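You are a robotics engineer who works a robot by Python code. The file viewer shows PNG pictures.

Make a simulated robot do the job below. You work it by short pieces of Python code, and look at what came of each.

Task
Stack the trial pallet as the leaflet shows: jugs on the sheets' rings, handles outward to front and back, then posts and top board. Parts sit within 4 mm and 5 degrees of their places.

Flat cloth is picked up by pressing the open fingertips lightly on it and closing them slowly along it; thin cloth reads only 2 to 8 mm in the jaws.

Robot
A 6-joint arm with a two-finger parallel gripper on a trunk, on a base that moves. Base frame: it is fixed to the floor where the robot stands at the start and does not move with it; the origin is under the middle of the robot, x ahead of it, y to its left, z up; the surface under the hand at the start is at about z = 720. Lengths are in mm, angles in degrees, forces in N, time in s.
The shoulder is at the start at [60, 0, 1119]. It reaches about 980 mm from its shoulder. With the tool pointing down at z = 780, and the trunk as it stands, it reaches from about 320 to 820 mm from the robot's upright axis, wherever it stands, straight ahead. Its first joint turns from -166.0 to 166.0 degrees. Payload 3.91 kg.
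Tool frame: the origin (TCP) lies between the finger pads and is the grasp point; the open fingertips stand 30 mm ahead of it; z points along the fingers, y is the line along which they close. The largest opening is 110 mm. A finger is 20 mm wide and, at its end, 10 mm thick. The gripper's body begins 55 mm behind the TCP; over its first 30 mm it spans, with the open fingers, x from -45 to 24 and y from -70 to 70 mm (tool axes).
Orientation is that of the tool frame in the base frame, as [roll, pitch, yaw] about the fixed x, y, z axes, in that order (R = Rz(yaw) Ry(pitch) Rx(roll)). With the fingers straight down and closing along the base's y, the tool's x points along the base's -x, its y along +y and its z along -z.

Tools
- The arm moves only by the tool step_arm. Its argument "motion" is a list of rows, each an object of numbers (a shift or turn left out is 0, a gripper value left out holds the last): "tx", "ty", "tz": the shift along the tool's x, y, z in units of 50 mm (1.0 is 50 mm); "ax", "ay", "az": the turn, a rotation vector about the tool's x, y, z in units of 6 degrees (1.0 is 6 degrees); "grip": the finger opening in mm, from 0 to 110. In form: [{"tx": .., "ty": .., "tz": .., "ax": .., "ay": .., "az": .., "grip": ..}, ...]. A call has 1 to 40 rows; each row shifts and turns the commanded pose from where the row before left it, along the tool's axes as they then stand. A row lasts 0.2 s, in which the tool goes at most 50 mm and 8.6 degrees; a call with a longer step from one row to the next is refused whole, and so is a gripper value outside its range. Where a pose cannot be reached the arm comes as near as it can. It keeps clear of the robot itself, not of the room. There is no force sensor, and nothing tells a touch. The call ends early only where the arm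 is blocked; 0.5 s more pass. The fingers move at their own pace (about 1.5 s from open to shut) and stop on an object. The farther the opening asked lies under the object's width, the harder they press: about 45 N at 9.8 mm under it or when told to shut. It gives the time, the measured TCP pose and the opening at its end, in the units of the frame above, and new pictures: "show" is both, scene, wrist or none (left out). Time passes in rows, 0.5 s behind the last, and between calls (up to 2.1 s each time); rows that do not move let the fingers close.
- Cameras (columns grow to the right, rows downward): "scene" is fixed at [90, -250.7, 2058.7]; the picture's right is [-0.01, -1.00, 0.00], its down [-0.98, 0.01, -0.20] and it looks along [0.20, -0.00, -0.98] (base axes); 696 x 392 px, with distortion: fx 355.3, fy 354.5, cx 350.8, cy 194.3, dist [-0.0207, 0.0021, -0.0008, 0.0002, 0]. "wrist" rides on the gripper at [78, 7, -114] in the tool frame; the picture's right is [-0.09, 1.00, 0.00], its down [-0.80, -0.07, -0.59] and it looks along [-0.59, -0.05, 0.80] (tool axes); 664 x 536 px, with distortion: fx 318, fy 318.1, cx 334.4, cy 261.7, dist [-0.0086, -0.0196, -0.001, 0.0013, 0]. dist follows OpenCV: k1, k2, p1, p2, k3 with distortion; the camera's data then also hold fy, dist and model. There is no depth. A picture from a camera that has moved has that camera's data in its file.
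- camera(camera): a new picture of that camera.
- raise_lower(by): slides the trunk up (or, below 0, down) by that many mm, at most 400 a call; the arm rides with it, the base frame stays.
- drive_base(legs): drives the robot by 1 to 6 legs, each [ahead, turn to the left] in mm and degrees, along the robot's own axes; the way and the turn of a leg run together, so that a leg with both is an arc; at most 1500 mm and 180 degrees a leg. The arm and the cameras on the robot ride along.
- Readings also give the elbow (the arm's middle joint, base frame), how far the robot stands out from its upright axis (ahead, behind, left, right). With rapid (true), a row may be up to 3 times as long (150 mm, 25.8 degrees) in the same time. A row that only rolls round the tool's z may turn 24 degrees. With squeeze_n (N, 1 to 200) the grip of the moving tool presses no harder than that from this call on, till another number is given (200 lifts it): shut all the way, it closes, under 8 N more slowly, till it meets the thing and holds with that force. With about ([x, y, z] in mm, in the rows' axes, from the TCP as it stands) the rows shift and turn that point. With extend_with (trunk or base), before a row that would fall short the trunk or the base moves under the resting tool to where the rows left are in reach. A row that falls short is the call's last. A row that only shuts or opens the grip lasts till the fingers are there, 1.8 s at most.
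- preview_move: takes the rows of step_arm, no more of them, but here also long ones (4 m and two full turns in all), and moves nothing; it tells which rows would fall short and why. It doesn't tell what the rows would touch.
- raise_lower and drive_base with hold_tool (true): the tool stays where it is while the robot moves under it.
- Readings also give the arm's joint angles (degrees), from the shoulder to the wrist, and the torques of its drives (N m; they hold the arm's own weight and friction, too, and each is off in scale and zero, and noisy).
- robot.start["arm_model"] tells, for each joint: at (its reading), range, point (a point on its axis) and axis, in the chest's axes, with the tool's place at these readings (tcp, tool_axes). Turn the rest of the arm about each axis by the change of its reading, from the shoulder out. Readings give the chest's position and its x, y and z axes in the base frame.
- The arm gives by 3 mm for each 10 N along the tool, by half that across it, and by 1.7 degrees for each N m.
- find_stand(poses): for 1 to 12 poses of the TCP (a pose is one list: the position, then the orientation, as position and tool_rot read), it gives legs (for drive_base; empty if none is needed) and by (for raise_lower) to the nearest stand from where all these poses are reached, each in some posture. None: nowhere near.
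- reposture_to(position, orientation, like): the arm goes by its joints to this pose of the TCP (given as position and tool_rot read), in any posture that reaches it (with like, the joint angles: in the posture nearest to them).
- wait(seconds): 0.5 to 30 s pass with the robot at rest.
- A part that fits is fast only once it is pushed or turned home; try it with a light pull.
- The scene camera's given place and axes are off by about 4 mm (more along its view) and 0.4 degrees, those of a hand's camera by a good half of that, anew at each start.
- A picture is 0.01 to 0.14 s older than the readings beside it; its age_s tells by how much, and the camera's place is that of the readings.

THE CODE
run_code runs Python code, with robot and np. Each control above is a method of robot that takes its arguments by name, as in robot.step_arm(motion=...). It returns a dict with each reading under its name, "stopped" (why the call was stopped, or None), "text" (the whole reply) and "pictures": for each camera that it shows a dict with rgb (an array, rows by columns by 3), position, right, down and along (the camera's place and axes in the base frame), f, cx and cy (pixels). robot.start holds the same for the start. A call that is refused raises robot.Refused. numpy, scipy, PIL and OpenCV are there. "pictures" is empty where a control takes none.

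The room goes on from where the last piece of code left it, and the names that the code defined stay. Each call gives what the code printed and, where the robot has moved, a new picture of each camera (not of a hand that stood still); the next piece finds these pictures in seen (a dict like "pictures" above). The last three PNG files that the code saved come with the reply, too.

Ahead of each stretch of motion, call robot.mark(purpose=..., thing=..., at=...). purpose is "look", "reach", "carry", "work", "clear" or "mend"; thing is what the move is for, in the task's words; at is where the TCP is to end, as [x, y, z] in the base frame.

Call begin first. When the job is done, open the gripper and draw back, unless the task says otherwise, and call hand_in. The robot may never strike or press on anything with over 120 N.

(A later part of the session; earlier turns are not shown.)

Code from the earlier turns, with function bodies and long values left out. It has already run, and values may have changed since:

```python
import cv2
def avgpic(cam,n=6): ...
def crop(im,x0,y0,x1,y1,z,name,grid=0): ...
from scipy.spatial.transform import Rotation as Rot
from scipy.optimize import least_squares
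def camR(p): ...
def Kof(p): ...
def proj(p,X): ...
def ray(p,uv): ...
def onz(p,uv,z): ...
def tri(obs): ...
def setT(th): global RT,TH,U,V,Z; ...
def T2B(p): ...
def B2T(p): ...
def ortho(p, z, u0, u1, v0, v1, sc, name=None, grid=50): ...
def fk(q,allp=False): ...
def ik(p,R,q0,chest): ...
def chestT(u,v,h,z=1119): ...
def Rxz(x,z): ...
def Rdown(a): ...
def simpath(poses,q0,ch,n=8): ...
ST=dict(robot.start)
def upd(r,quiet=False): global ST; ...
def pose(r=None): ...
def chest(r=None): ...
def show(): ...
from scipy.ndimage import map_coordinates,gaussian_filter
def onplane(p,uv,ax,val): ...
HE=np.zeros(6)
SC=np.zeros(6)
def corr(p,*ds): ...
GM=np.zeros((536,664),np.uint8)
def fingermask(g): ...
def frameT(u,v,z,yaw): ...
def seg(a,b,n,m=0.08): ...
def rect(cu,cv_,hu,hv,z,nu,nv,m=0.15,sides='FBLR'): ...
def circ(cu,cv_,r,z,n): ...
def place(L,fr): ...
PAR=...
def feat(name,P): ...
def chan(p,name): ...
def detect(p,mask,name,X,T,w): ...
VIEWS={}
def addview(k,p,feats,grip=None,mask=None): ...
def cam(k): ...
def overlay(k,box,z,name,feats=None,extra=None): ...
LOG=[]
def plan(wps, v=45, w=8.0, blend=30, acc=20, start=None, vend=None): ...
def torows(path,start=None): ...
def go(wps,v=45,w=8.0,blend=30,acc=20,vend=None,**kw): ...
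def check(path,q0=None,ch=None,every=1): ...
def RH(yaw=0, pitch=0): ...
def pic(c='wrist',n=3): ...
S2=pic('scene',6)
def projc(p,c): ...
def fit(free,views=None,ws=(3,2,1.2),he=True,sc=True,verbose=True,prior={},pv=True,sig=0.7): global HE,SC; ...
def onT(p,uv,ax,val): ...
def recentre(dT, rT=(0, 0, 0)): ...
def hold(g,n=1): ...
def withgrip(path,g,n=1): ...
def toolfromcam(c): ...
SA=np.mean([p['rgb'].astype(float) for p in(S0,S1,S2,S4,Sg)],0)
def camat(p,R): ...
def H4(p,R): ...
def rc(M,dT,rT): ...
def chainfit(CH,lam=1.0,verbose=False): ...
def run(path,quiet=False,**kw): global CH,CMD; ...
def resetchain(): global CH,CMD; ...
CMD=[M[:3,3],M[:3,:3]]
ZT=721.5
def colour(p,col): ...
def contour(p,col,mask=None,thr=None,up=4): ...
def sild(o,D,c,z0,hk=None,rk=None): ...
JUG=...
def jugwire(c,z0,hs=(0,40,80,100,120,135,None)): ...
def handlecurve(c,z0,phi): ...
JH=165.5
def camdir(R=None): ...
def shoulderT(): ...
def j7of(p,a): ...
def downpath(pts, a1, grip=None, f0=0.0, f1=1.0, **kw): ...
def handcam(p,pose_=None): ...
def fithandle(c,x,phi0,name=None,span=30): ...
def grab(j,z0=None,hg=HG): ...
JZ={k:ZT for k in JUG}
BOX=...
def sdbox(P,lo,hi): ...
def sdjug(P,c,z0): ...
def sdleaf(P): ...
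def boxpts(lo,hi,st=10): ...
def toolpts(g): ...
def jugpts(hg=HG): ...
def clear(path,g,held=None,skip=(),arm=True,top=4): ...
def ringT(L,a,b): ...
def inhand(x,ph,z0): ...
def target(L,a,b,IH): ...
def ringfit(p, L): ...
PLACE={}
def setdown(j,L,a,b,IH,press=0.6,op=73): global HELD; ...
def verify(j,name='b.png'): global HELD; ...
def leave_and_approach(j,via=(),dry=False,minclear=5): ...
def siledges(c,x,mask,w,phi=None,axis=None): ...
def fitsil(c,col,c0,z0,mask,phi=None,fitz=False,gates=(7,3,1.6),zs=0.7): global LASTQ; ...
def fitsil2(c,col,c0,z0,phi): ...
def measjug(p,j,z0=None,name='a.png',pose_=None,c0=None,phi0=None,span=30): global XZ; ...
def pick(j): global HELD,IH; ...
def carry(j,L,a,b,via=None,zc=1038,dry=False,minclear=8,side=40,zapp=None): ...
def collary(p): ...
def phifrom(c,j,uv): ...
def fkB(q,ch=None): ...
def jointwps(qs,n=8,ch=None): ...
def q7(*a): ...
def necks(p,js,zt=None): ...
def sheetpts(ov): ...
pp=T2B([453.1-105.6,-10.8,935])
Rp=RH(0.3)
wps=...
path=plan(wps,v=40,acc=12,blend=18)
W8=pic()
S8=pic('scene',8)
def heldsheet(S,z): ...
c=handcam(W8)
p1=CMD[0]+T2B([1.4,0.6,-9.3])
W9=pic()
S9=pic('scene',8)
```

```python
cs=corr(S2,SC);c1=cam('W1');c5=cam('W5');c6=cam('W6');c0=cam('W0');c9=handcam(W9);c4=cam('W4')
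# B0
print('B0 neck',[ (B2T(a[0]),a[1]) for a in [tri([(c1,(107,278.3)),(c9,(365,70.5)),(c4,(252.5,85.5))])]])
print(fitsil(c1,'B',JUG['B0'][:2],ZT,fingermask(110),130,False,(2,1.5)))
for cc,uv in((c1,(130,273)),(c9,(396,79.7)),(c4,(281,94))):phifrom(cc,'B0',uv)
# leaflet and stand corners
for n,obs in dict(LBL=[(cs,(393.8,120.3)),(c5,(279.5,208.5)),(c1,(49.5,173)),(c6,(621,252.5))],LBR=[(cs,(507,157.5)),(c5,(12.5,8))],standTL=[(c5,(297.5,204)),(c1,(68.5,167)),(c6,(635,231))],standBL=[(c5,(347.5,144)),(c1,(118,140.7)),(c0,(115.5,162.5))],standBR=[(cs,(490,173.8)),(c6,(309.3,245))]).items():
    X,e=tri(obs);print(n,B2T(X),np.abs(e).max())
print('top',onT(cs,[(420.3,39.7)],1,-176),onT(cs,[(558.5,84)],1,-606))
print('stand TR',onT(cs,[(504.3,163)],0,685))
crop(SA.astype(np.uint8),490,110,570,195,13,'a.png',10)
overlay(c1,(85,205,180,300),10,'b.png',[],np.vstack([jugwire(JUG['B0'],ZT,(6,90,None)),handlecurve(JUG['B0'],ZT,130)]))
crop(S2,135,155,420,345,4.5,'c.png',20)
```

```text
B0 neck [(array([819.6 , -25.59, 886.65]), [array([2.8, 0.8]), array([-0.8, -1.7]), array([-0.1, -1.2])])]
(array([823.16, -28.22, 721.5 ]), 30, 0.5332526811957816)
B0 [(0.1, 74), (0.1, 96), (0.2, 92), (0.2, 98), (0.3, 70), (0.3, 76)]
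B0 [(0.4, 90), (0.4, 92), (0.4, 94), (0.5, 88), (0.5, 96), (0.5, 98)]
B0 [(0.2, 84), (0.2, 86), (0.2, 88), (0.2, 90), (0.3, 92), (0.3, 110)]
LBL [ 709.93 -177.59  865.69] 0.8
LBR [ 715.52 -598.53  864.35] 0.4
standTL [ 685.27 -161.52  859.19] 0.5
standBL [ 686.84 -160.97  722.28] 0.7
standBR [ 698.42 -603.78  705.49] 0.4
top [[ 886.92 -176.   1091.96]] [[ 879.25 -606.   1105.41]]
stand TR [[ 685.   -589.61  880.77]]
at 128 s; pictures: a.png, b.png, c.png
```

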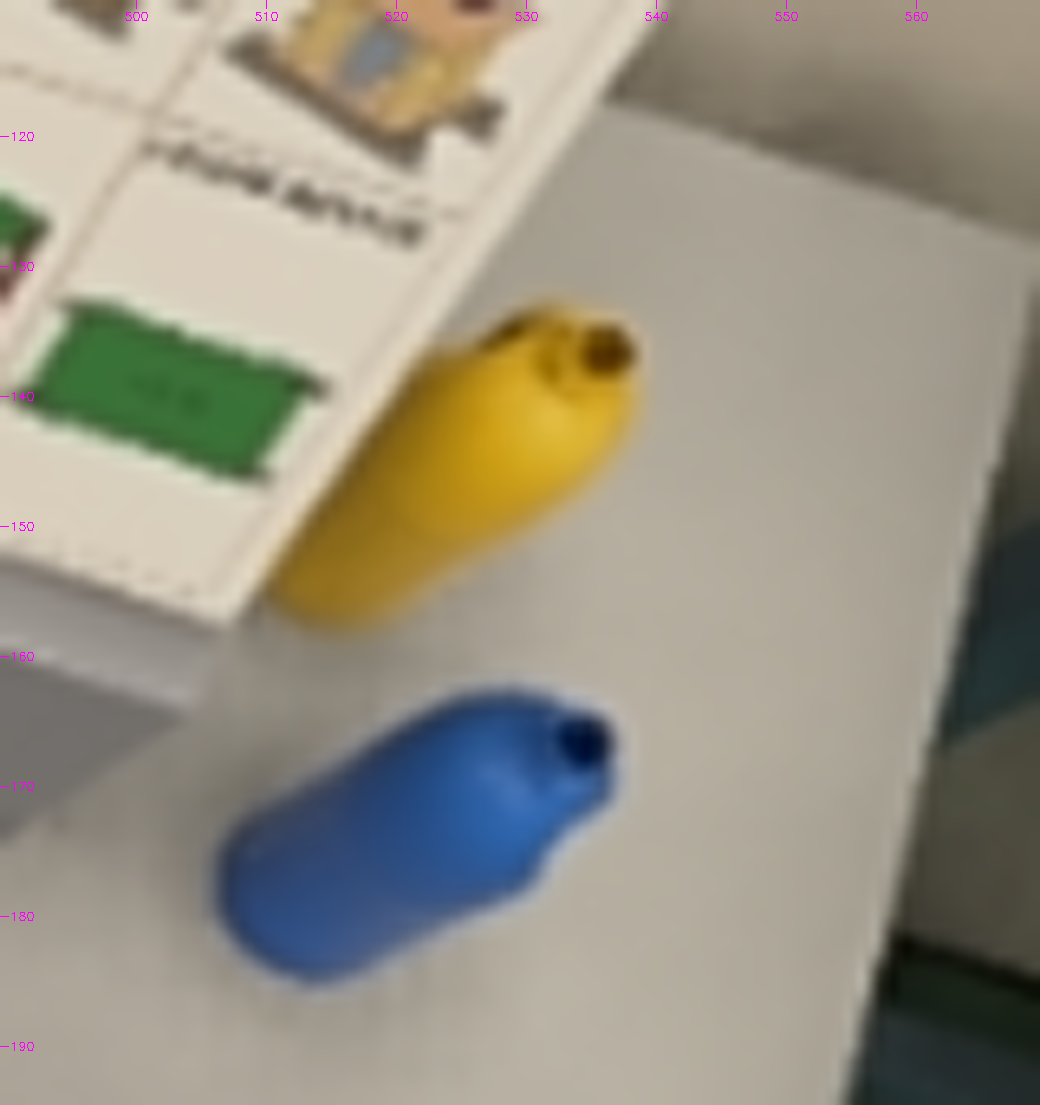

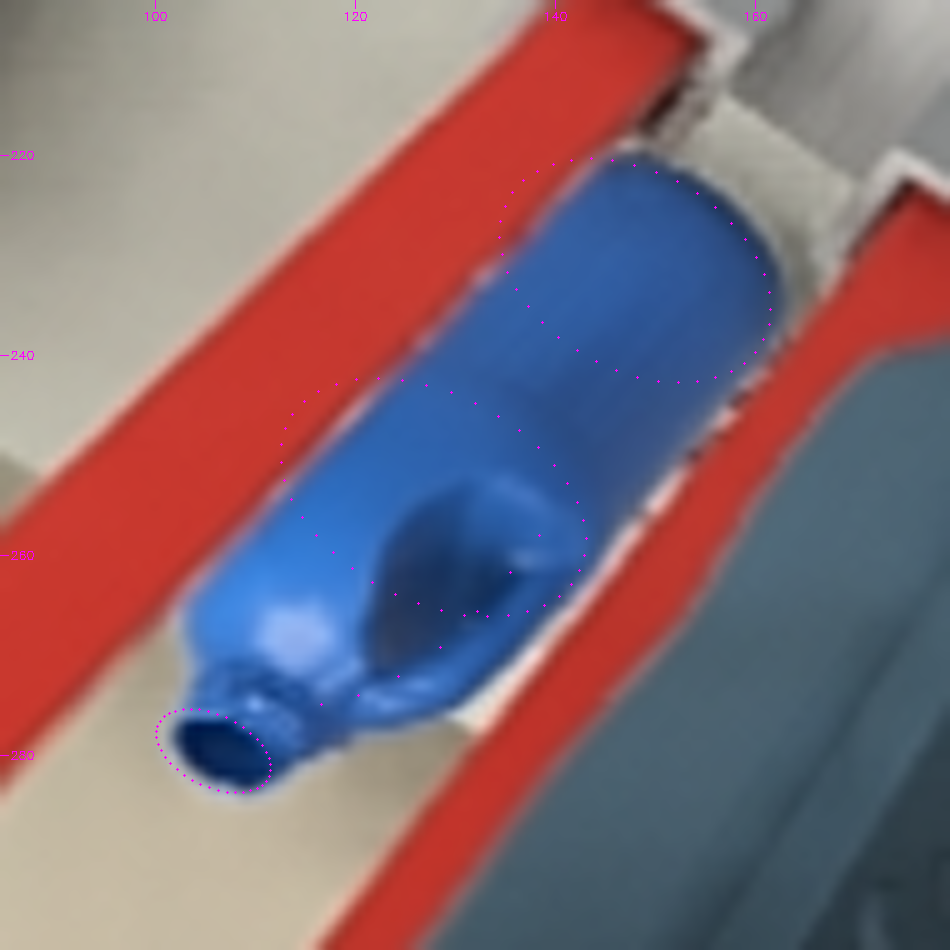

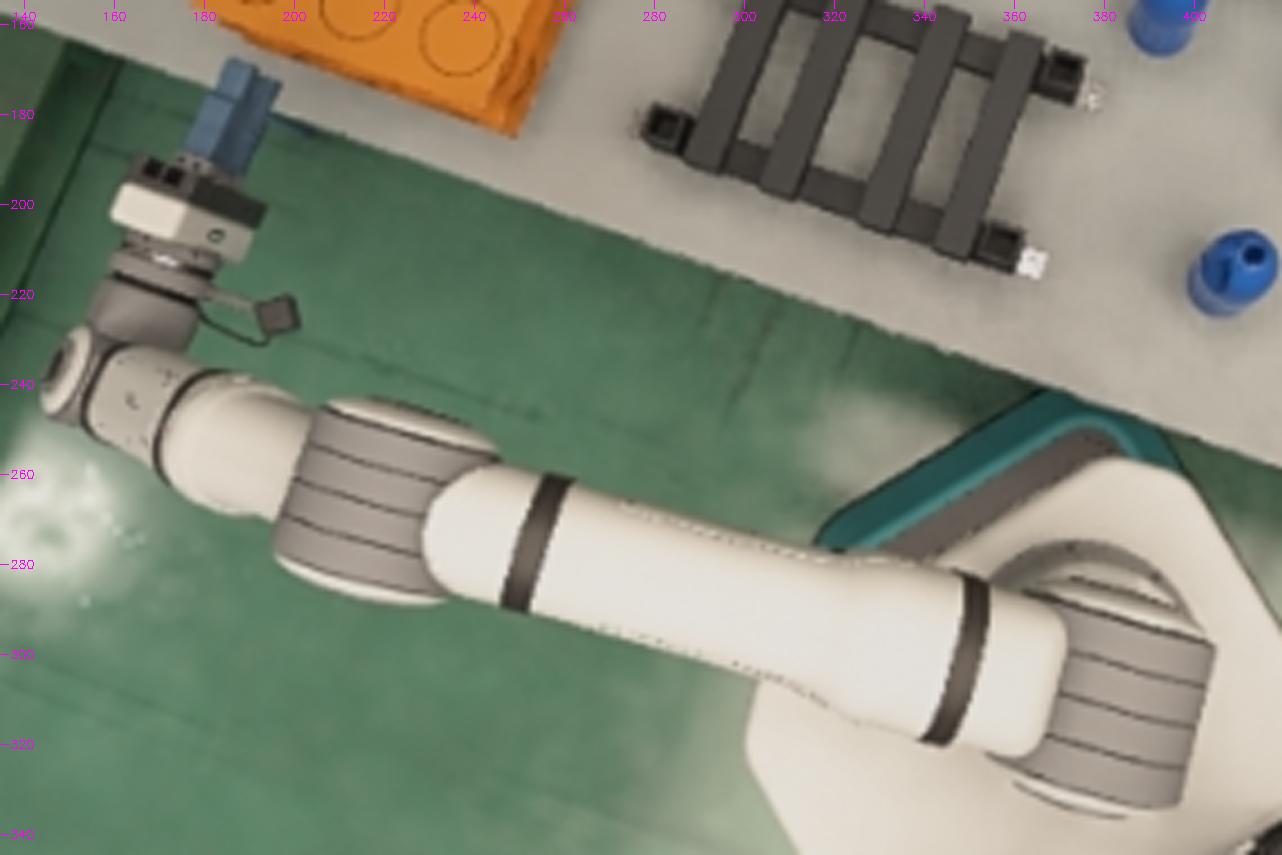

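```python
print('stand',onT(c6,[(309.3,245)],2,722),onT(cs,[(504.3,163)],2,860),onT(cs,[(490,173.8)],2,722))
JUG['B0']=np.array([822.5,-27.5,92.]);JUG['Y0'][2]=25;JUG['B4'][2]=-100
BOX['stand']=([685,-602,700],[990,-160,861]);BOX['L2']=([358,-136,934],[549,115,936.5])
PAR.update(L2u=453.9,L2v=-10.4,L2z=936.3,L2yaw=0.33)
def sdleaf(P):
    # solid wedge under the leaflet
    poly=np.array([(710,862),(884,1100),(930,862)],np.float32);q=P[:,[0,2]];d=np.full(len(P),1e9);ins=np.ones(len(P),bool)
    for a,b in zip(poly,np.roll(poly,-1,0)):
        t=np.clip((q-a)@(b-a)/((b-a)@(b-a)),0,1);d=np.minimum(d,np.linalg.norm(q-(a+t[:,None]*(b-a)),axis=1));ins&=((b-a)[0]*(q-a)[:,1]-(b-a)[1]*(q-a)[:,0])<0
    return np.hypot(np.where(ins,0,d),np.maximum(np.maximum(P[:,1]+176.5,-600-P[:,1]),0))
def Rlean(a,t):
    a=np.radians(a);t=np.radians(t);e=np.cos(a)*U+np.sin(a)*V;return Rxz(e*np.cos(t)+Z*np.sin(t),-Z*np.cos(t)+e*np.sin(t))
def graspT(c,z0,t,hx=105):  # TCP for a leaning grip, table frame
    return np.array([c[0],c[1],z0+hx])-14*B2T(Rlean(c[2],t)[:,2])
def heldpts(t,hx=105):
    R=Rlean(0,t);a=np.arange(16)*np.pi/8;g=T2B(graspT([0,0,0],0,t,hx))
    return (T2B(np.vstack([np.c_[28.3*np.cos(a),28.3*np.sin(a),np.full(16,h)] for h in(0,30,60,90,120)]))-g)@R
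def toolpts(g):
    return dict(fing=np.vstack([boxpts([-10,s_*g/2 if s_>0 else -g/2-t,z0],[10,g/2+t if s_>0 else -g/2,z1],8) for s_ in(1,-1) for t,z0,z1 in((10,2,30),(15,-62,2))]),
      body=boxpts([-45,-57,-115],[24,57,-55]),cam=boxpts([30,-10,-150],[98,24,-98]))
def clear(path,g,held=None,skip=(),arm=True,top=4,start=None,q0=None,ch=None):
    tp=toolpts(g);best={};q=np.array(q0 if q0 is not None else ST['joint angles'],float);ch=ch or chest()
    if held is not None:tp['held']=held
    pr=start or CMD;pp=[]
    for p,R,gg in path:
        pp+=[((p+pr[0])/2,Rot.from_matrix([R,pr[1]]).mean().as_matrix()),(p,R)];pr=(p,R)
    for i,(p,R) in enumerate(pp):
        parts={k:(B2T(v@R.T+p),0) for k,v in tp.items()}
        if arm:
            q,e=ik(p,R,q,ch);_,_,pts=fk(q,True);pts=[B2T(ch[0]+ch[1]@a) for a in pts];m=pts[4]+(pts[2]-pts[4])*0.45
            parts['fore']=(np.linspace(m,pts[4],16),36);parts['fore2']=(np.linspace(pts[2],m,16),48);parts['wrist']=(pts[4][None],52);parts['j7']=(np.linspace(pts[4],B2T(p-140*R[:,2]),5),38);parts['upper']=(np.linspace(pts[1],pts[2],20),60)
        for k,(P,rad) in parts.items():
            ds={b:sdbox(P,*BOX[b]).min() for b in BOX if b not in skip};ds['leaf']=sdleaf(P).min()
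            for j in JUG:
                if j not in skip and np.hypot(*(P[:,:2]-JUG[j][:2]).T).min()<160:ds[j]=sdjug(P,JUG[j],JZ[j]).min()
            for b,d in ds.items():
                if (k,b) not in best or d-rad<best[k,b][0]:best[k,b]=(d-rad,i/2+0.5)
    o=sorted((round(float(d),1),k,b,i) for (k,b),(d,i) in best.items())
    print('clear',o[:top]);return o
LEAN=18;c=JUG['B0'];g=graspT(c,ZT,LEAN);RB=Rlean(c[2],LEAN);ch=chest();qn=np.array(ST['joint angles'])
pw=CMD[0]-55*CMD[1][:,2]
qa,e=ik(T2B([300,-12,1030]),RH(0.3,15),qn,ch);qb,e2=ik(T2B([630,-150,1040]),RB,q7(35,30,100,-20,45,110),ch);print(qa,qb,e,e2)
qm=(qa+qb)/2;qm[1]-=8
wps=[(pw,CMD[1]),(T2B([300,-12,1030]),RH(0.3,15))]+jointwps([qa,qm,qb],5)+[(T2B([722,-132,1005]),RB),(T2B([790,-75,975]),RB),(T2B([g[0],g[1]-3,g[2]+115]),RB),(T2B(g+[0,0,92]),RB)]
path=plan(wps,v=40,blend=18,acc=14)
ok,qe=check(path);clear(path[:3],14,top=3);clear(path[3:],80,top=10,start=path[2][:2],q0=qa);print([B2T(a[0]).round().astype(int).tolist() for a in path])
p2=plan([(T2B(g),RB)],start=path[-1][:2]);check(p2,qe);clear(p2,80,top=8,start=path[-1][:2],q0=qe)
print(robot.preview_move(motion=torows(path+p2))['text'])
```

```text
stand [[ 687.79 -598.61  722.  ]] [[ 694.05 -596.38  860.  ]] [[ 692.24 -599.85  722.  ]]
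[-38.19  29.35   0.   146.06 -90.17  74.95  85.25] [40.54 30.66  0.   99.27 23.57 49.89 82.88] 2.0670779103913667e-13 9.388545108553899e-14
check True rows 38 min [-40.  22.  33. -97.  50.  83.] max [ 40.  73. 146.  23.  92. 105.] end [34. 73. 33. 19. 70. 98.] maxstep [ 4. 11. 13.  5.  6.  9.] 0.0
clear [(5.5, 'fing', 'L2', 0.5), (9.8, 'fing', 'B3', 0.5), (54.2, 'fing', 'Y5', 0.5)]
clear [(9.4, 'cam', 'post4', 29.5), (19.6, 'fing', 'post4', 31.0), (20.3, 'body', 'leaf', 30.5), (25.3, 'body', 'post4', 31.5), (30.7, 'fing', 'L2', 10.0), (30.9, 'fore', 'post4', 35.0), (32.2, 'fing', 'B0', 35.0), (34.7, 'fore2', 'post4', 35.0), (37.4, 'fing', 'Y4', 12.0), (39.8, 'fing', 'Y2', 19.5)]
[[339, -10, 935], [316, -10, 935], [295, -11, 950], [297, -11, 989], [301, -13, 1024], [312, -23, 1030], [325, -35, 1030], [336, -46, 1030], [344, -56, 1029], [353, -67, 1028], [360, -75, 1028], [366, -82, 1027], [373, -89, 1026], [379, -93, 1026], [385, -97, 1026], [392, -98, 1027], [400, -99, 1029], [408, -100, 1029], [418, -100, 1025], [429, -100, 1021], [442, -100, 1018], [457, -100, 1016], [474, -101, 1015], [493, -103, 1016], [513, -106, 1017], [536, -111, 1020], [560, -118, 1024], [585, -128, 1029], [612, -141, 1036], [641, -147, 1035], [677, -141, 1022], [712, -133, 1009], [743, -115, 996], [771, -91, 983], [798, -65, 970], [817, -41, 956], [823, -33, 940], [823, -32, 932]]
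check True rows 5 min [34. 74. 29. 19. 65. 97.] max [34. 82. 33. 19. 69. 98.] end [34. 82. 29. 19. 65. 97.] maxstep [0. 3. 2. 0. 2. 1.] 0.0
clear [(9.0, 'body', 'B0', 5.0), (11.7, 'fing', 'B0', 3.0), (29.9, 'wrist', 'leaf', 5.0), (30.7, 'fore', 'post4', 5.0), (33.2, 'fore2', 'post4', 5.0), (43.9, 'j7', 'leaf', 5.0), (44.7, 'fore', 'leaf', 5.0), (47.1, 'fing', 'rack', 5.0)]
Traceback (most recent call last):
  File "code60", line 49, in <module>
    print(robot.preview_move(motion=torows(path+p2))['text'])
          ~~~~~~~~~~~~~~~~~~^^^^^^^^^^^^^^^^^^^^^^^^
Refused: the rows must be a list of 1 to 40 entries
at 128 s; pictures: none, as the robot has not moved
```

```python
R1=Rlean(62,LEAN)
qb,e2=ik(T2B([630,-165,1040]),R1,qb,ch);qa,e=ik(T2B([305,-8,1020]),RH(0.3,12),qn,ch)
qm=(qa+qb)/2;qm[1]-=10
wps=[(pw,CMD[1]),(T2B([305,-8,1020]),RH(0.3,12))]+jointwps([qa,qm,qb],5)+[(T2B([730,-135,1005]),R1),(T2B([795,-78,972]),Rlean(72,LEAN)),(T2B([g[0],g[1]-3,g[2]+112]),Rlean(88,LEAN)),(T2B(g+[0,0,92]),RB)]
path=plan(wps,v=42,blend=18,acc=14)
path=[(p,R,(78 if i>=12 else None)) for i,(p,R,_) in enumerate(path)]
ok,qe=check(path);clear(path[:12],14,top=3);clear(path[12:],80,top=10,start=path[11][:2],q0=check(path[:12])[1]);print([B2T(a[0]).round().astype(int).tolist() for a in path])
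print(robot.preview_move(motion=torows(path+[(T2B(g),RB,None)]))['text'])
```

```text
check True rows 41 min [-40.  20.  33. -97.  39.  89.] max [ 40.  73. 144.  22.  92. 115.] end [34. 73. 33. 19. 70. 98.] maxstep [ 4. 11. 11.  4.  6.  8.] 0.0
clear [(5.5, 'fing', 'L2', 0.5), (9.8, 'fing', 'B3', 0.5), (54.2, 'fing', 'Y5', 0.5)]
check True rows 12 min [-40.  27. 135. -97.  68.  89.] max [-18.  57. 144. -62.  92. 105.] end [-18.  27. 135. -62.  68.  94.] maxstep [ 4. 11.  4.  4.  6.  8.] 0.0
clear [(13.9, 'body', 'leaf', 24.5), (17.9, 'fing', 'post4', 24.0), (18.7, 'body', 'post4', 24.0), (23.9, 'fing', 'L2', 0.5), (25.3, 'fing', 'leaf', 23.0), (27.2, 'cam', 'post4', 22.0), (30.9, 'fore', 'post4', 29.0), (31.4, 'fing', 'Y4', 3.0), (32.2, 'fing', 'B0', 29.0), (34.7, 'fore2', 'post4', 29.0)]
[[339, -10, 935], [316, -10, 935], [296, -10, 951], [301, -9, 991], [309, -12, 1019], [320, -25, 1021], [331, -37, 1021], [341, -49, 1021], [348, -60, 1020], [355, -70, 1020], [361, -79, 1019], [365, -86, 1019], [370, -93, 1018], [375, -97, 1018], [380, -100, 1019], [384, -103, 1019], [391, -104, 1022], [398, -104, 1024], [405, -104, 1025], [414, -104, 1022], [423, -104, 1018], [435, -104, 1015], [448, -104, 1014], [462, -104, 1012], [479, -106, 1013], [497, -108, 1014], [515, -112, 1015], [537, -118, 1019], [558, -125, 1022], [580, -136, 1027], [603, -149, 1033], [627, -161, 1038], [662, -155, 1029], [699, -144, 1016], [735, -130, 1002], [764, -105, 988], [792, -80, 973], [808, -58, 963], [819, -40, 953], [823, -33, 940], [823, -32, 932]]
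Traceback (most recent call last):
  File "code61", line 9, in <module>
    print(robot.preview_move(motion=torows(path+[(T2B(g),RB,None)]))['text'])
          ~~~~~~~~~~~~~~~~~~^^^^^^^^^^^^^^^^^^^^^^^^^^^^^^^^^^^^^^^^
Refused: the rows must be a list of 1 to 40 entries
at 128 s; pictures: none, as the robot has not moved
```

```python
qm=(qa+qb)/2;qm[1]-=9
wps=[(pw,CMD[1]),(T2B([305,-8,1020]),RH(0.3,12))]+jointwps([qa,qm,qb],4)+[(T2B([730,-133,1006]),R1),(T2B([793,-76,974]),Rlean(72,LEAN)),(T2B([g[0],g[1]-3,g[2]+112]),Rlean(88,LEAN)),(T2B(g+[0,0,92]),RB)]
path=plan(wps,v=42,w=8.5,blend=18,acc=14)
path=[(p,R,(78 if i>=16 else None)) for i,(p,R,_) in enumerate(path)]
ok,qe=check(path);o=clear(path[14:],80,top=6,start=path[13][:2],q0=check(path[:14])[1])
print(robot.preview_move(motion=torows(path[:40]))['text'])
assert ok and len(path)<=40 and o[0][0]>12
robot.mark(purpose='reach',thing='blue jug',at=T2B(g).tolist())
run(path)
Wh=pic();x,ph=measjug(Wh,'B0')
overlay(handcam(Wh),(250,80,420,280),5,'b.png',[],np.vstack([jugwire(x,x[2],(6,90,128,None)),handlecurve(x,x[2],ph)]))
```

```text
check True rows 39 min [-40.  21.  33. -97.  39.  89.] max [ 40.  73. 144.  23.  92. 115.] end [34. 73. 33. 19. 70. 98.] maxstep [ 4. 12. 12.  5.  7.  8.] 0.0
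check True rows 14 min [-40.  25. 131. -97.  64.  89.] max [-10.  57. 144. -51.  92. 105.] end [-10.  25. 131. -51.  64.  96.] maxstep [ 4. 12.  4.  5.  6.  8.] 0.0
clear [(16.8, 'fing', 'post4', 20.0), (17.2, 'body', 'post4', 20.5), (18.5, 'body', 'leaf', 21.0), (22.7, 'fing', 'L2', 0.5), (25.3, 'cam', 'post4', 18.0), (26.8, 'fing', 'leaf', 19.0)]
every row is in reach
  rows 39 t 136.6 TCP [821.27 -31.32 931.9 ] read-cmd [-1.38  0.51  0.09] [-0.19 -0.2  -0.16] grip 77.9 q [34 73 34 18 69 99] cz 1118.6
B0 centre [824.58 -28.13 720.7 ] 84 0.16 free z [824.59 -28.78 718.47] 0.13 phi 103.25 w 6.4 score 6.2
at 137 s; pictures: scene, wrist, a.png, b.png
```

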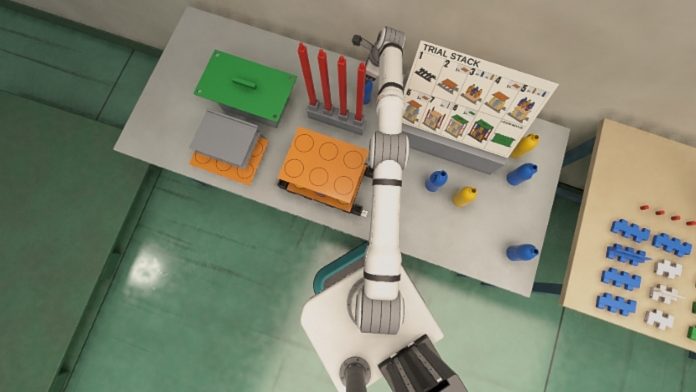

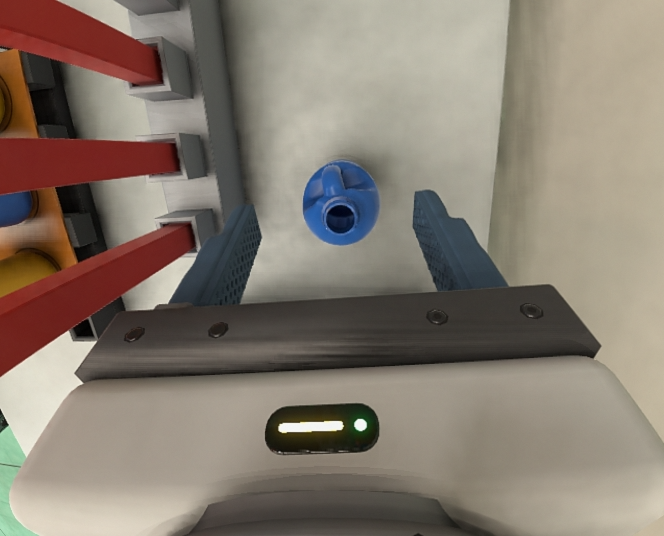

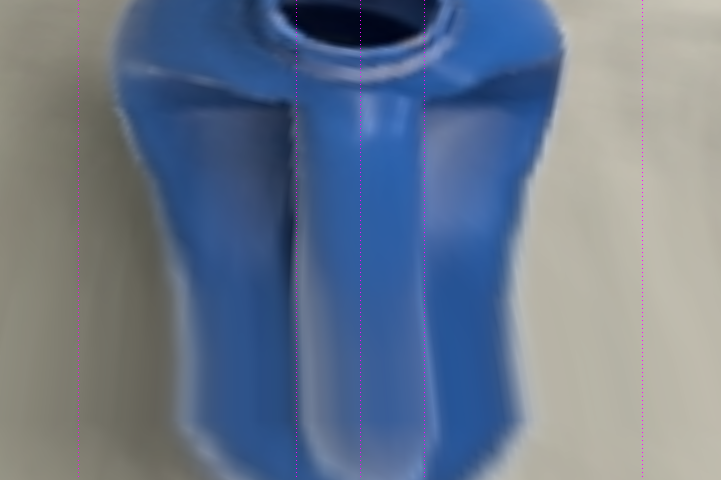

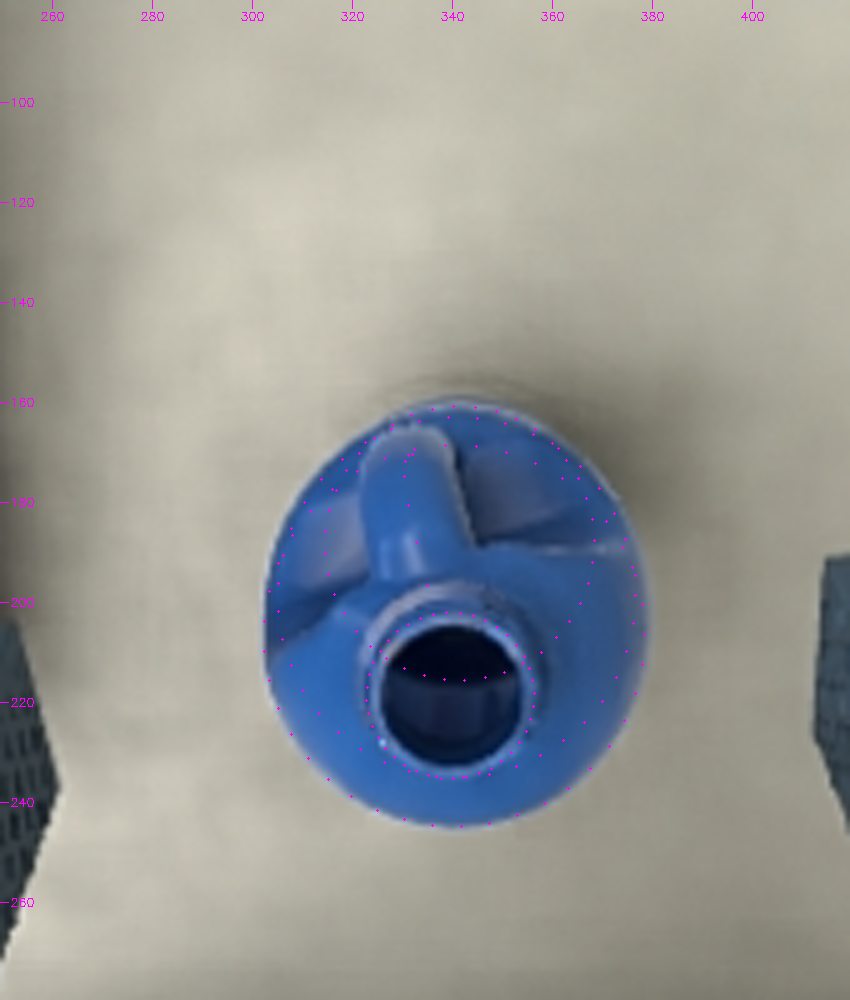

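```python
JUG['B0']=np.r_[(x[:2]+XZ[:2])/2,ph]
def grablean(j,a,t):
    c=JUG[j];g=graspT([c[0],c[1],a],ZT,t);R=Rlean(a,t)
    path=plan([(T2B(g+[0,0,72]),R),(T2B(g),R)],v=26,acc=10,blend=8)
    ok=check(path)[0];o=clear(path,ST['grip_width'],top=5);assert ok and o[0][0]>4
    print(robot.preview_move(motion=torows(path))['text'])
    run(withgrip(path,0),squeeze_n=24)
grablean('B0',94,LEAN)
Wi=pic();x,ph=measjug(Wi,'B0',span=12)
overlay(handcam(Wi),(230,100,440,310),5,'b.png',[],np.vstack([jugwire(x,x[2],(6,90,128,None)),handlecurve(x,x[2],ph)]))
print(inhand(x,ph,x[2]),inhand(XZ,ph,XZ[2]),CMD[1].T@(T2B([JUG['B0'][0],JUG['B0'][1],ZT-0.8])-CMD[0]))
```

```text
check True rows 6 min [34. 74. 25. 19. 68. 96.] max [34. 84. 32. 19. 70. 98.] end [34. 84. 25. 19. 68. 96.] maxstep [0. 3. 2. 0. 1. 1.] 0.0
clear [(9.0, 'body', 'B0', 6.0), (10.7, 'fing', 'B0', 4.0), (28.7, 'wrist', 'leaf', 6.0), (31.0, 'fore', 'post4', 0.5), (33.7, 'fore2', 'post4', 6.0)]
every row is in reach
  rows 7 t 139.7 TCP [825.62 -32.69 841.7 ] read-cmd [0.73 0.08 1.89] [-0.1  -0.01 -0.1 ] grip 54.7 q [34 84 25 19 68 96] cz 1118.6
B0 centre [823.43 -28.45 720.7 ] 32 0.11 free z [823.91 -28.54 719.  ] 0.09 phi 99.25 w 6.4 score 5.9
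{'off': array([-32.74,  -1.4 , 115.15]), 'dphi': np.float64(5.240567558470332)} {'off': array([-33.39,  -0.92, 116.73]), 'dphi': np.float64(5.240567558470332)} [-32.82  -0.24 115.13]
at 140 s; pictures: scene, wrist, a.png, b.png
```

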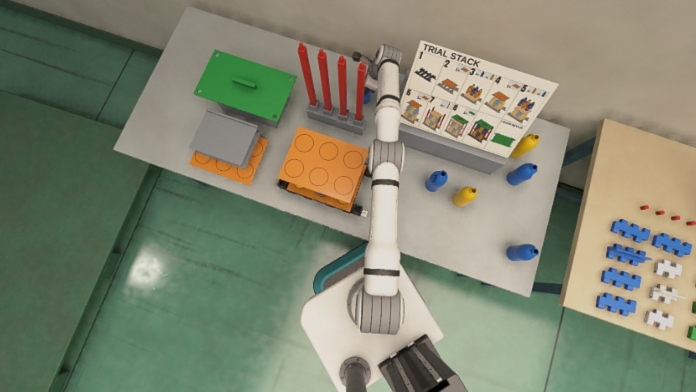

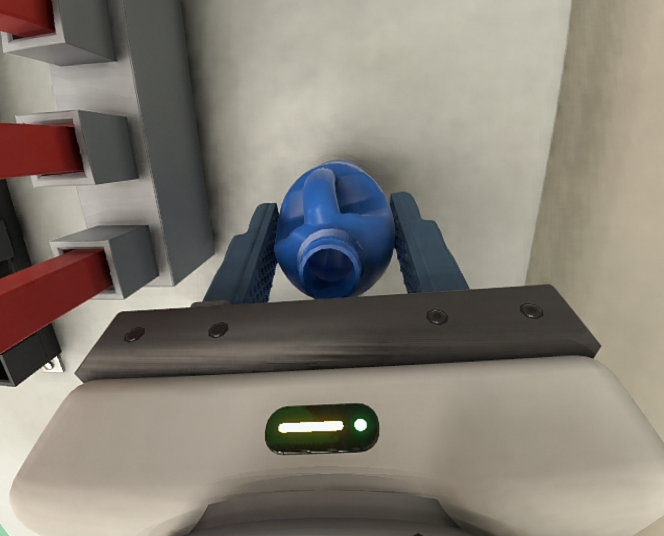

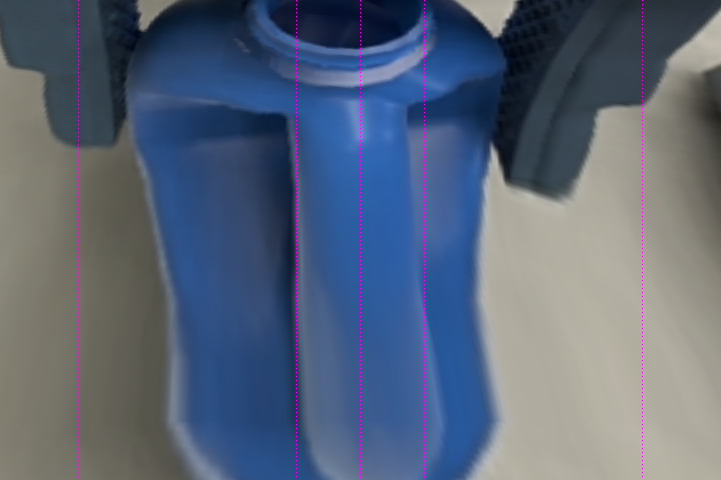

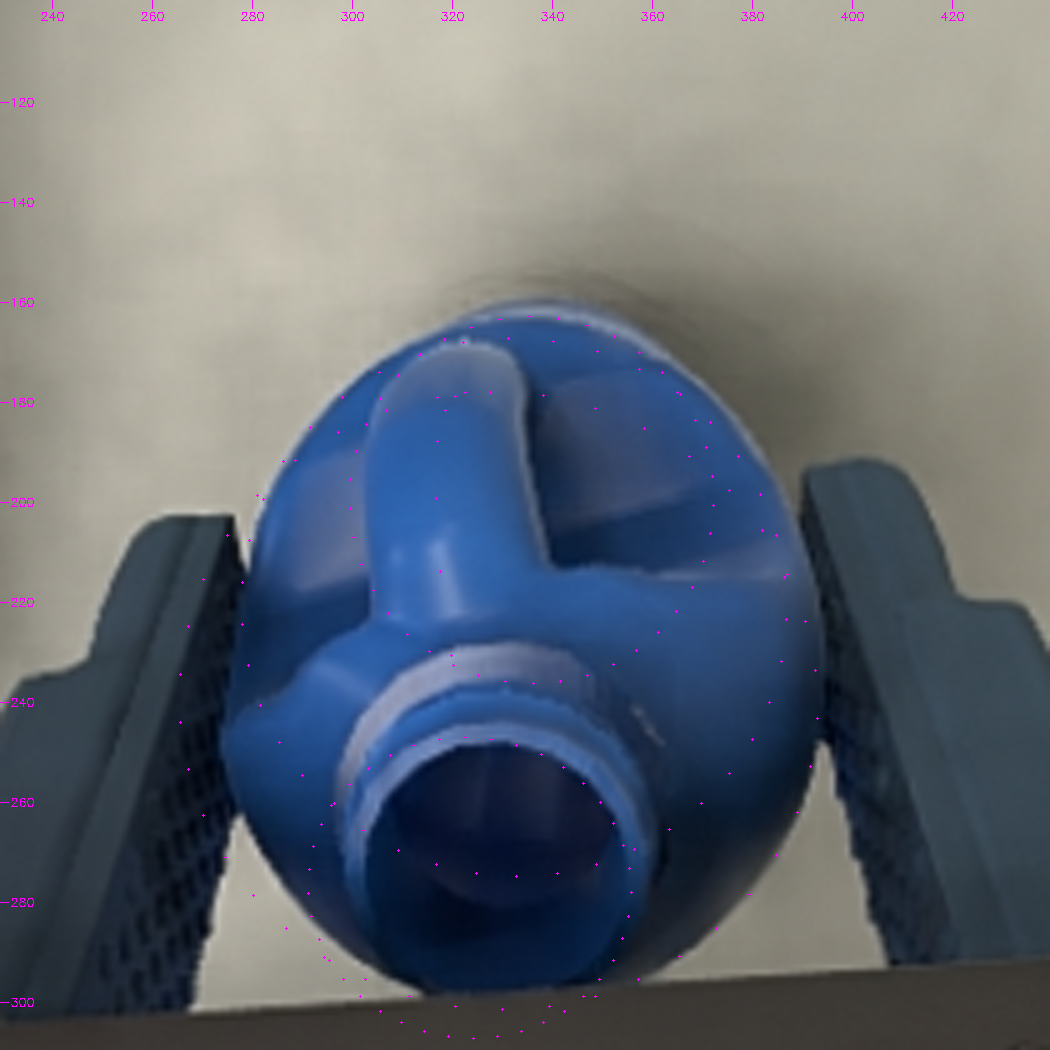

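```python
def fitneck(c,x0,rin=8.35,zs=0.5,w=(5,2.5,1.5),mask=GM):
    x=np.array(x0,float);im=gaussian_filter(c['rgb'].astype(float).sum(-1),0.5);o=B2T(c['position'])
    for ww in w:
        P,T=circ(x[0],x[1],rin,x[2]+JH,48)[0];uv=proj(c,T2B(P));cen=proj(c,T2B([x[0],x[1],x[2]+JH]));n=uv-cen;n/=np.linalg.norm(n,axis=1)[:,None]
        s_=np.arange(-ww-1,ww+1.01,0.125);q=uv[:,None]+n[:,None]*s_[None,:,None];pr=map_coordinates(im,[q[...,1],q[...,0]],order=1);sc=pr[:,16:]-pr[:,:-16];i=sc.argmax(1)
        Q=uv+n*s_[8:-8][i][:,None];ok=(i>0)&(i<sc.shape[1]-1)&(sc.max(1)>30)&(cv2.dilate(mask,np.ones((5,5),np.uint8))[Q[:,1].astype(int),Q[:,0].astype(int)]==0);D=B2T(ray(c,Q[ok]))
        def res(x):
            t=(x[2]+JH-o[2])/D[:,2];return np.r_[np.hypot(o[0]+D[:,0]*t-x[0],o[1]+D[:,1]*t-x[1])-rin,(x[2]-x0[2])*zs*0.1]
        r=least_squares(res,x,loss='cauchy',f_scale=0.15);x=r.x
    return x,int(ok.sum()),round(float(np.median(np.abs(r.fun))),2)
hov=(LOG[-2][1],LOG[-2][2]);ch_=handcam(Wh,hov)
for rin in(8.1,8.35,8.6):print(rin,'hover',fitneck(ch_,[824.6,-28.4,720.7],rin,0.01),'hand',fitneck(handcam(Wi),[824.8,-28.4,720],rin,0.01))
xn=fitneck(handcam(Wi),[824.8,-28.4,720],8.35,3)[0];print(xn,inhand(xn,0,xn[2]),fithandle(handcam(Wi),xn,102,'a.png',12))
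def ridge(c,uvs,z):
    P=onT(c,uvs,2,z);d=P[1]-P[0];return np.degrees(np.arctan2(d[1],d[0]))
print('ridge',ridge(handcam(Wi),[(279,240),(386,215)],720+130)+90,ridge(ch_,[(305,211.5),(374.5,189)],720.7+130)+90)
overlay(handcam(Wi),(230,100,440,310),5,'b.png',[],np.vstack([jugwire(xn,xn[2],(6,90,128,None))]))
```

```text
8.1 hover (array([825.03, -28.42, 719.79]), 48, 0.07) hand (array([824.74, -29.12, 714.94]), 27, 0.04)
8.35 hover (array([824.92, -29.48, 714.37]), 48, 0.07) hand (array([824.6 , -30.18, 712.2 ]), 27, 0.05)
8.6 hover (array([824.82, -30.59, 708.8 ]), 48, 0.08) hand (array([824.46, -31.25, 709.42]), 27, 0.05)
[824.63 -30.11 712.46] {'off': array([-36.94,  -0.32, 122.46]), 'dphi': np.float64(-94.00943244152965)} (np.float64(103.0), np.float64(6.600000000000001), np.float64(5.850717620384454))
ridge 102.92988458325492 105.24290858747612
at 140 s; pictures: a.png, b.png
```

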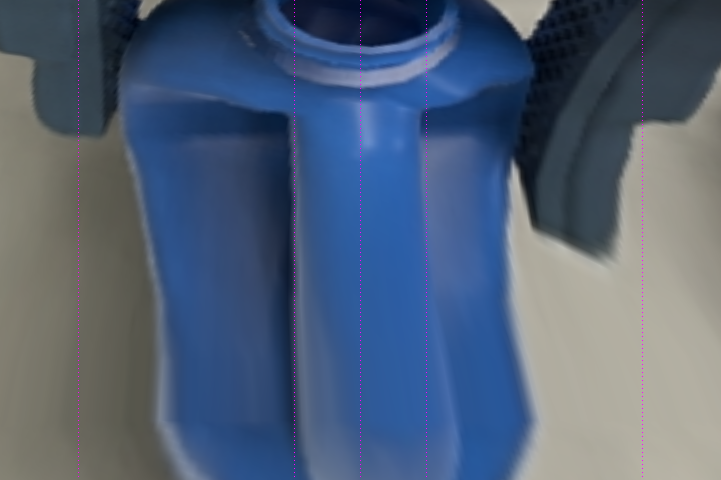

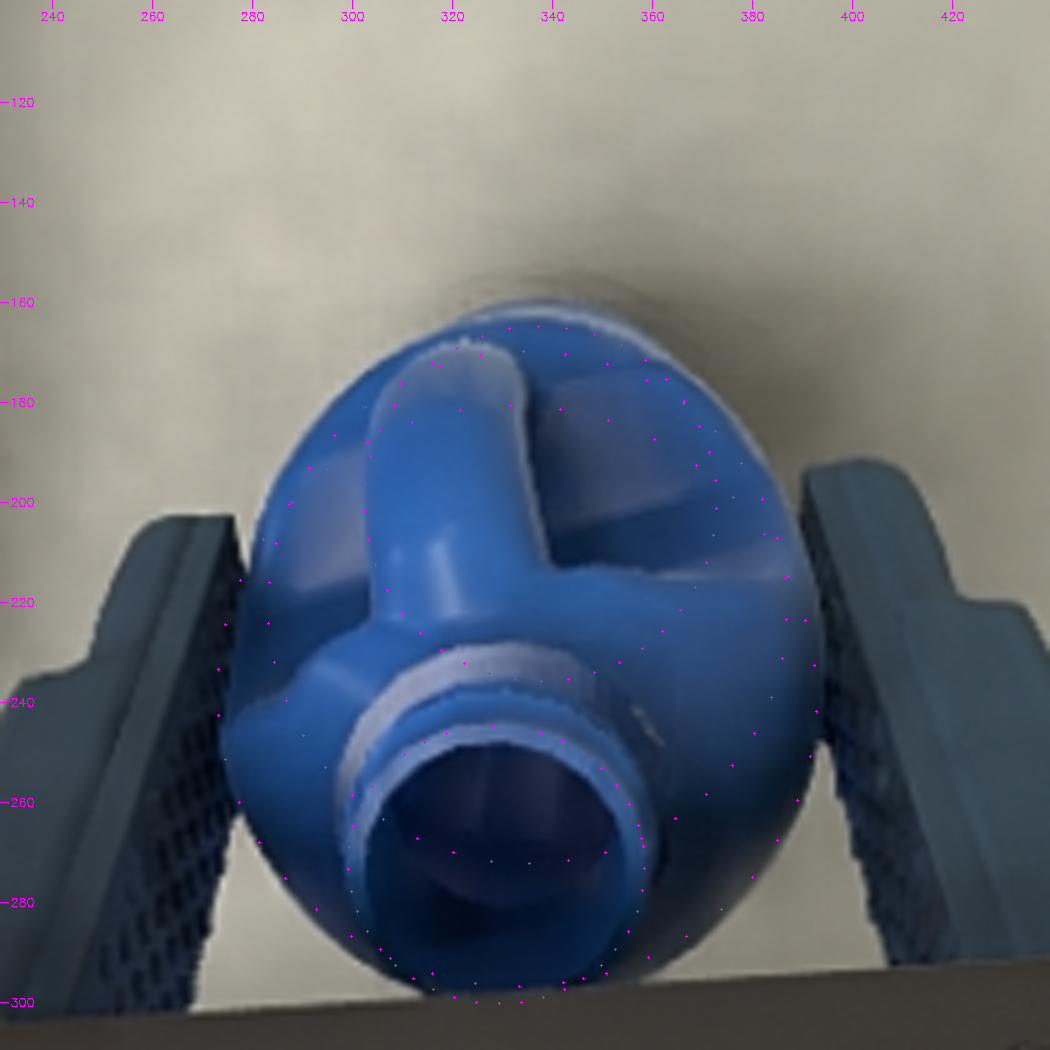

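```python
for rin in(7.6,7.8):print(rin,'hover',fitneck(ch_,[824.6,-28.4,720.7],rin,0.01),'hand',fitneck(handcam(Wi),[824.8,-28.4,720],rin,0.01))
xn=np.array([824.85,-27.7,719.2]);IH=inhand(xn,103,xn[2]);IH['t']=LEAN;HELD='B0';print(IH)
def Rof(ang,IH):return Rlean(ang,IH.get('t',0))
def hpts():return heldpts(IH['t']) if IH.get('t',0) else jugpts()
def target(L,a,b,IH):
    r1,r2=ringT(L,a,b);r=(r1+r2)/2;ang=(0 if a>0 else 180)+(PAR[L+'yaw']+PAR['pyaw'])/2-IH['dphi']
    return B2T(T2B(r)-Rof(ang,IH)@IH['off']),ang
def ringfit(p,L):
    VIEWS['tmp']=dict(p=corr(handcam(p),-HE),w=True,f=['ringhd'],m=fingermask(ST['grip_width']),d=np.zeros(6))
    for k in('pit','rol'):PAR.pop('hd'+k,None)
    for k in('u','v','z','yaw'):PAR['hd'+k]=PAR[L+k]
    m=VIEWS['tmp']['m'];c=handcam(p)
    for j in JUG:
        if JZ[j]>PAR[L+'z']-10 or j==HELD:
            X=jugwire(JUG[j],JZ[j],(0,40,90,110,130)) if j!=HELD else hpts()@CMD[1].T+CMD[0]
            uv=proj(c,X)
            if np.abs(uv).max()<3000:cv2.fillConvexPoly(m,cv2.convexHull(uv.astype(np.int32)),1)
    fit('hdu hdv hdz hdyaw'.split(),['tmp'],ws=(4,2,1.2),he=False,sc=False,pv=False);del VIEWS['tmp']
tg,ang=target('L2',-1,1,IH);print(tg,ang)
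p0=B2T(CMD[0]);Rf=Rlean(ang,LEAN)
wps=[(T2B(p0+[-2,0,70]),CMD[1]),(T2B([815,-42,950]),Rlean(86,LEAN)),(T2B([793,-76,978]),Rlean(72,LEAN)),(T2B([730,-131,1015]),Rlean(62,LEAN)),(T2B([630,-150,1075]),Rlean(66,LEAN)),(T2B([540,-90,1110]),Rlean(110,LEAN)),(T2B([tg[0]+10,tg[1]-15,1105]),Rlean(ang-5,LEAN)),(T2B(tg+[0,0,30]),Rf),(T2B(tg+[0,0,9]),Rf)]
path=plan(wps,v=38,w=8,blend=18,acc=12)
ok=check(path)[0];o=clear(path,55,hpts(),skip=('B0','table'),top=8)
print(robot.preview_move(motion=torows(path))['text'])
```

```text
7.6 hover (array([825.25, -26.22, 730.91]), 48, 0.07) hand (array([825.04, -26.91, 720.77]), 27, 0.04)
7.8 hover (array([825.16, -27.08, 726.55]), 48, 0.06) hand (array([824.92, -27.77, 718.52]), 27, 0.04)
{'off': array([-32.59,   0.07, 116.78]), 'dphi': np.float64(8.990567558470332), 't': 18}
[ 411.97   74.34 1057.44] 171.3458591593369
check True rows 27 min [ 6. 19. 26. 16. 44. 45.] max [ 39.  83. 106.  23.  69. 115.] end [  6.  27. 101.  16.  64.  45.] maxstep [ 3.  7. 11.  1.  6.  7.] 0.0
clear [(11.6, 'held', 'L2', 27.0), (15.9, 'body', 'post4', 7.0), (18.4, 'cam', 'post4', 10.0), (18.6, 'body', 'leaf', 6.5), (22.0, 'held', 'Y5', 27.0), (23.6, 'held', 'leaf', 9.0), (26.1, 'fing', 'post4', 7.5), (29.0, 'wrist', 'leaf', 0.5)]
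every row is in reach
at 140 s; pictures: scene, wrist
```

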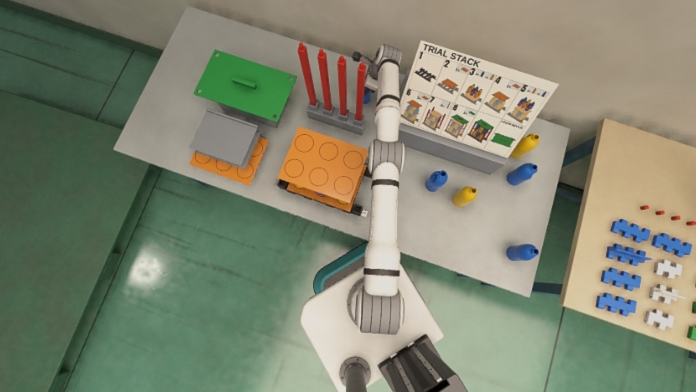

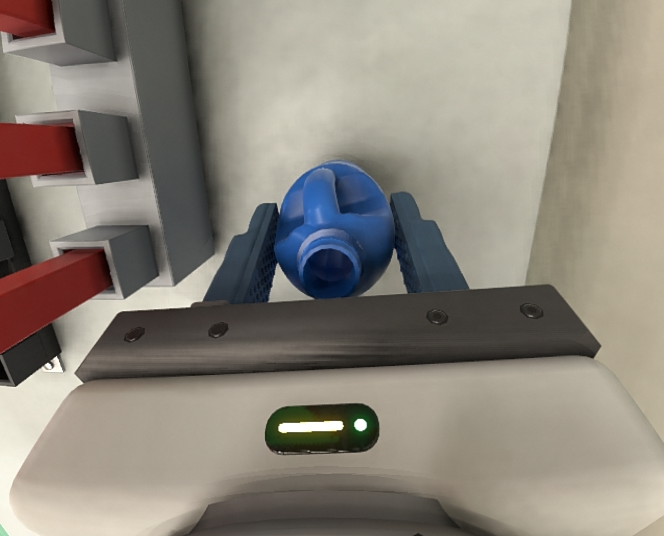

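```python
robot.mark(purpose='carry',thing='blue jug',at=T2B(tg).tolist())
run(path)
Wp=pic();ringfit(Wp,'L2')
xb=B2T(CMD[0]+CMD[1]@IH['off']);c=handcam(Wp);xn=fitneck(c,xb,7.8,0.01)
print('bottom',xb,'neck',xn,'ring',ringT('hd',-1,1)[0],fithandle(c,xb,180,'a.png',12))
overlay(c,(100,60,560,310),3,'b.png',['ringhd'],jugwire(xb,xb[2],(6,90,None)))
```

```text
rows 27 t 145.6 TCP [ 413.1   75.4 1068. ] read-cmd [1.12 1.06 1.56] [-0.16  0.23 -0.08] grip 54.6 q [  6  27 100  16  65  45] cz 1118.6
hdu=454.16(0.14) hdv=-10.13(0.30) hdz=935.89(0.57) hdyaw=0.37(0.12)
[('tmp', 'ringhd', 45, 0.06)]
bottom [407.2   75.41 945.61] neck (array([407.15,  75.6 , 945.94]), 33, 0.05) ring [407.6   75.56 935.89] (np.float64(180.0), np.float64(6.200000000000001), np.float64(6.42807290093828))
at 146 s; pictures: scene, wrist, a.png, b.png
```

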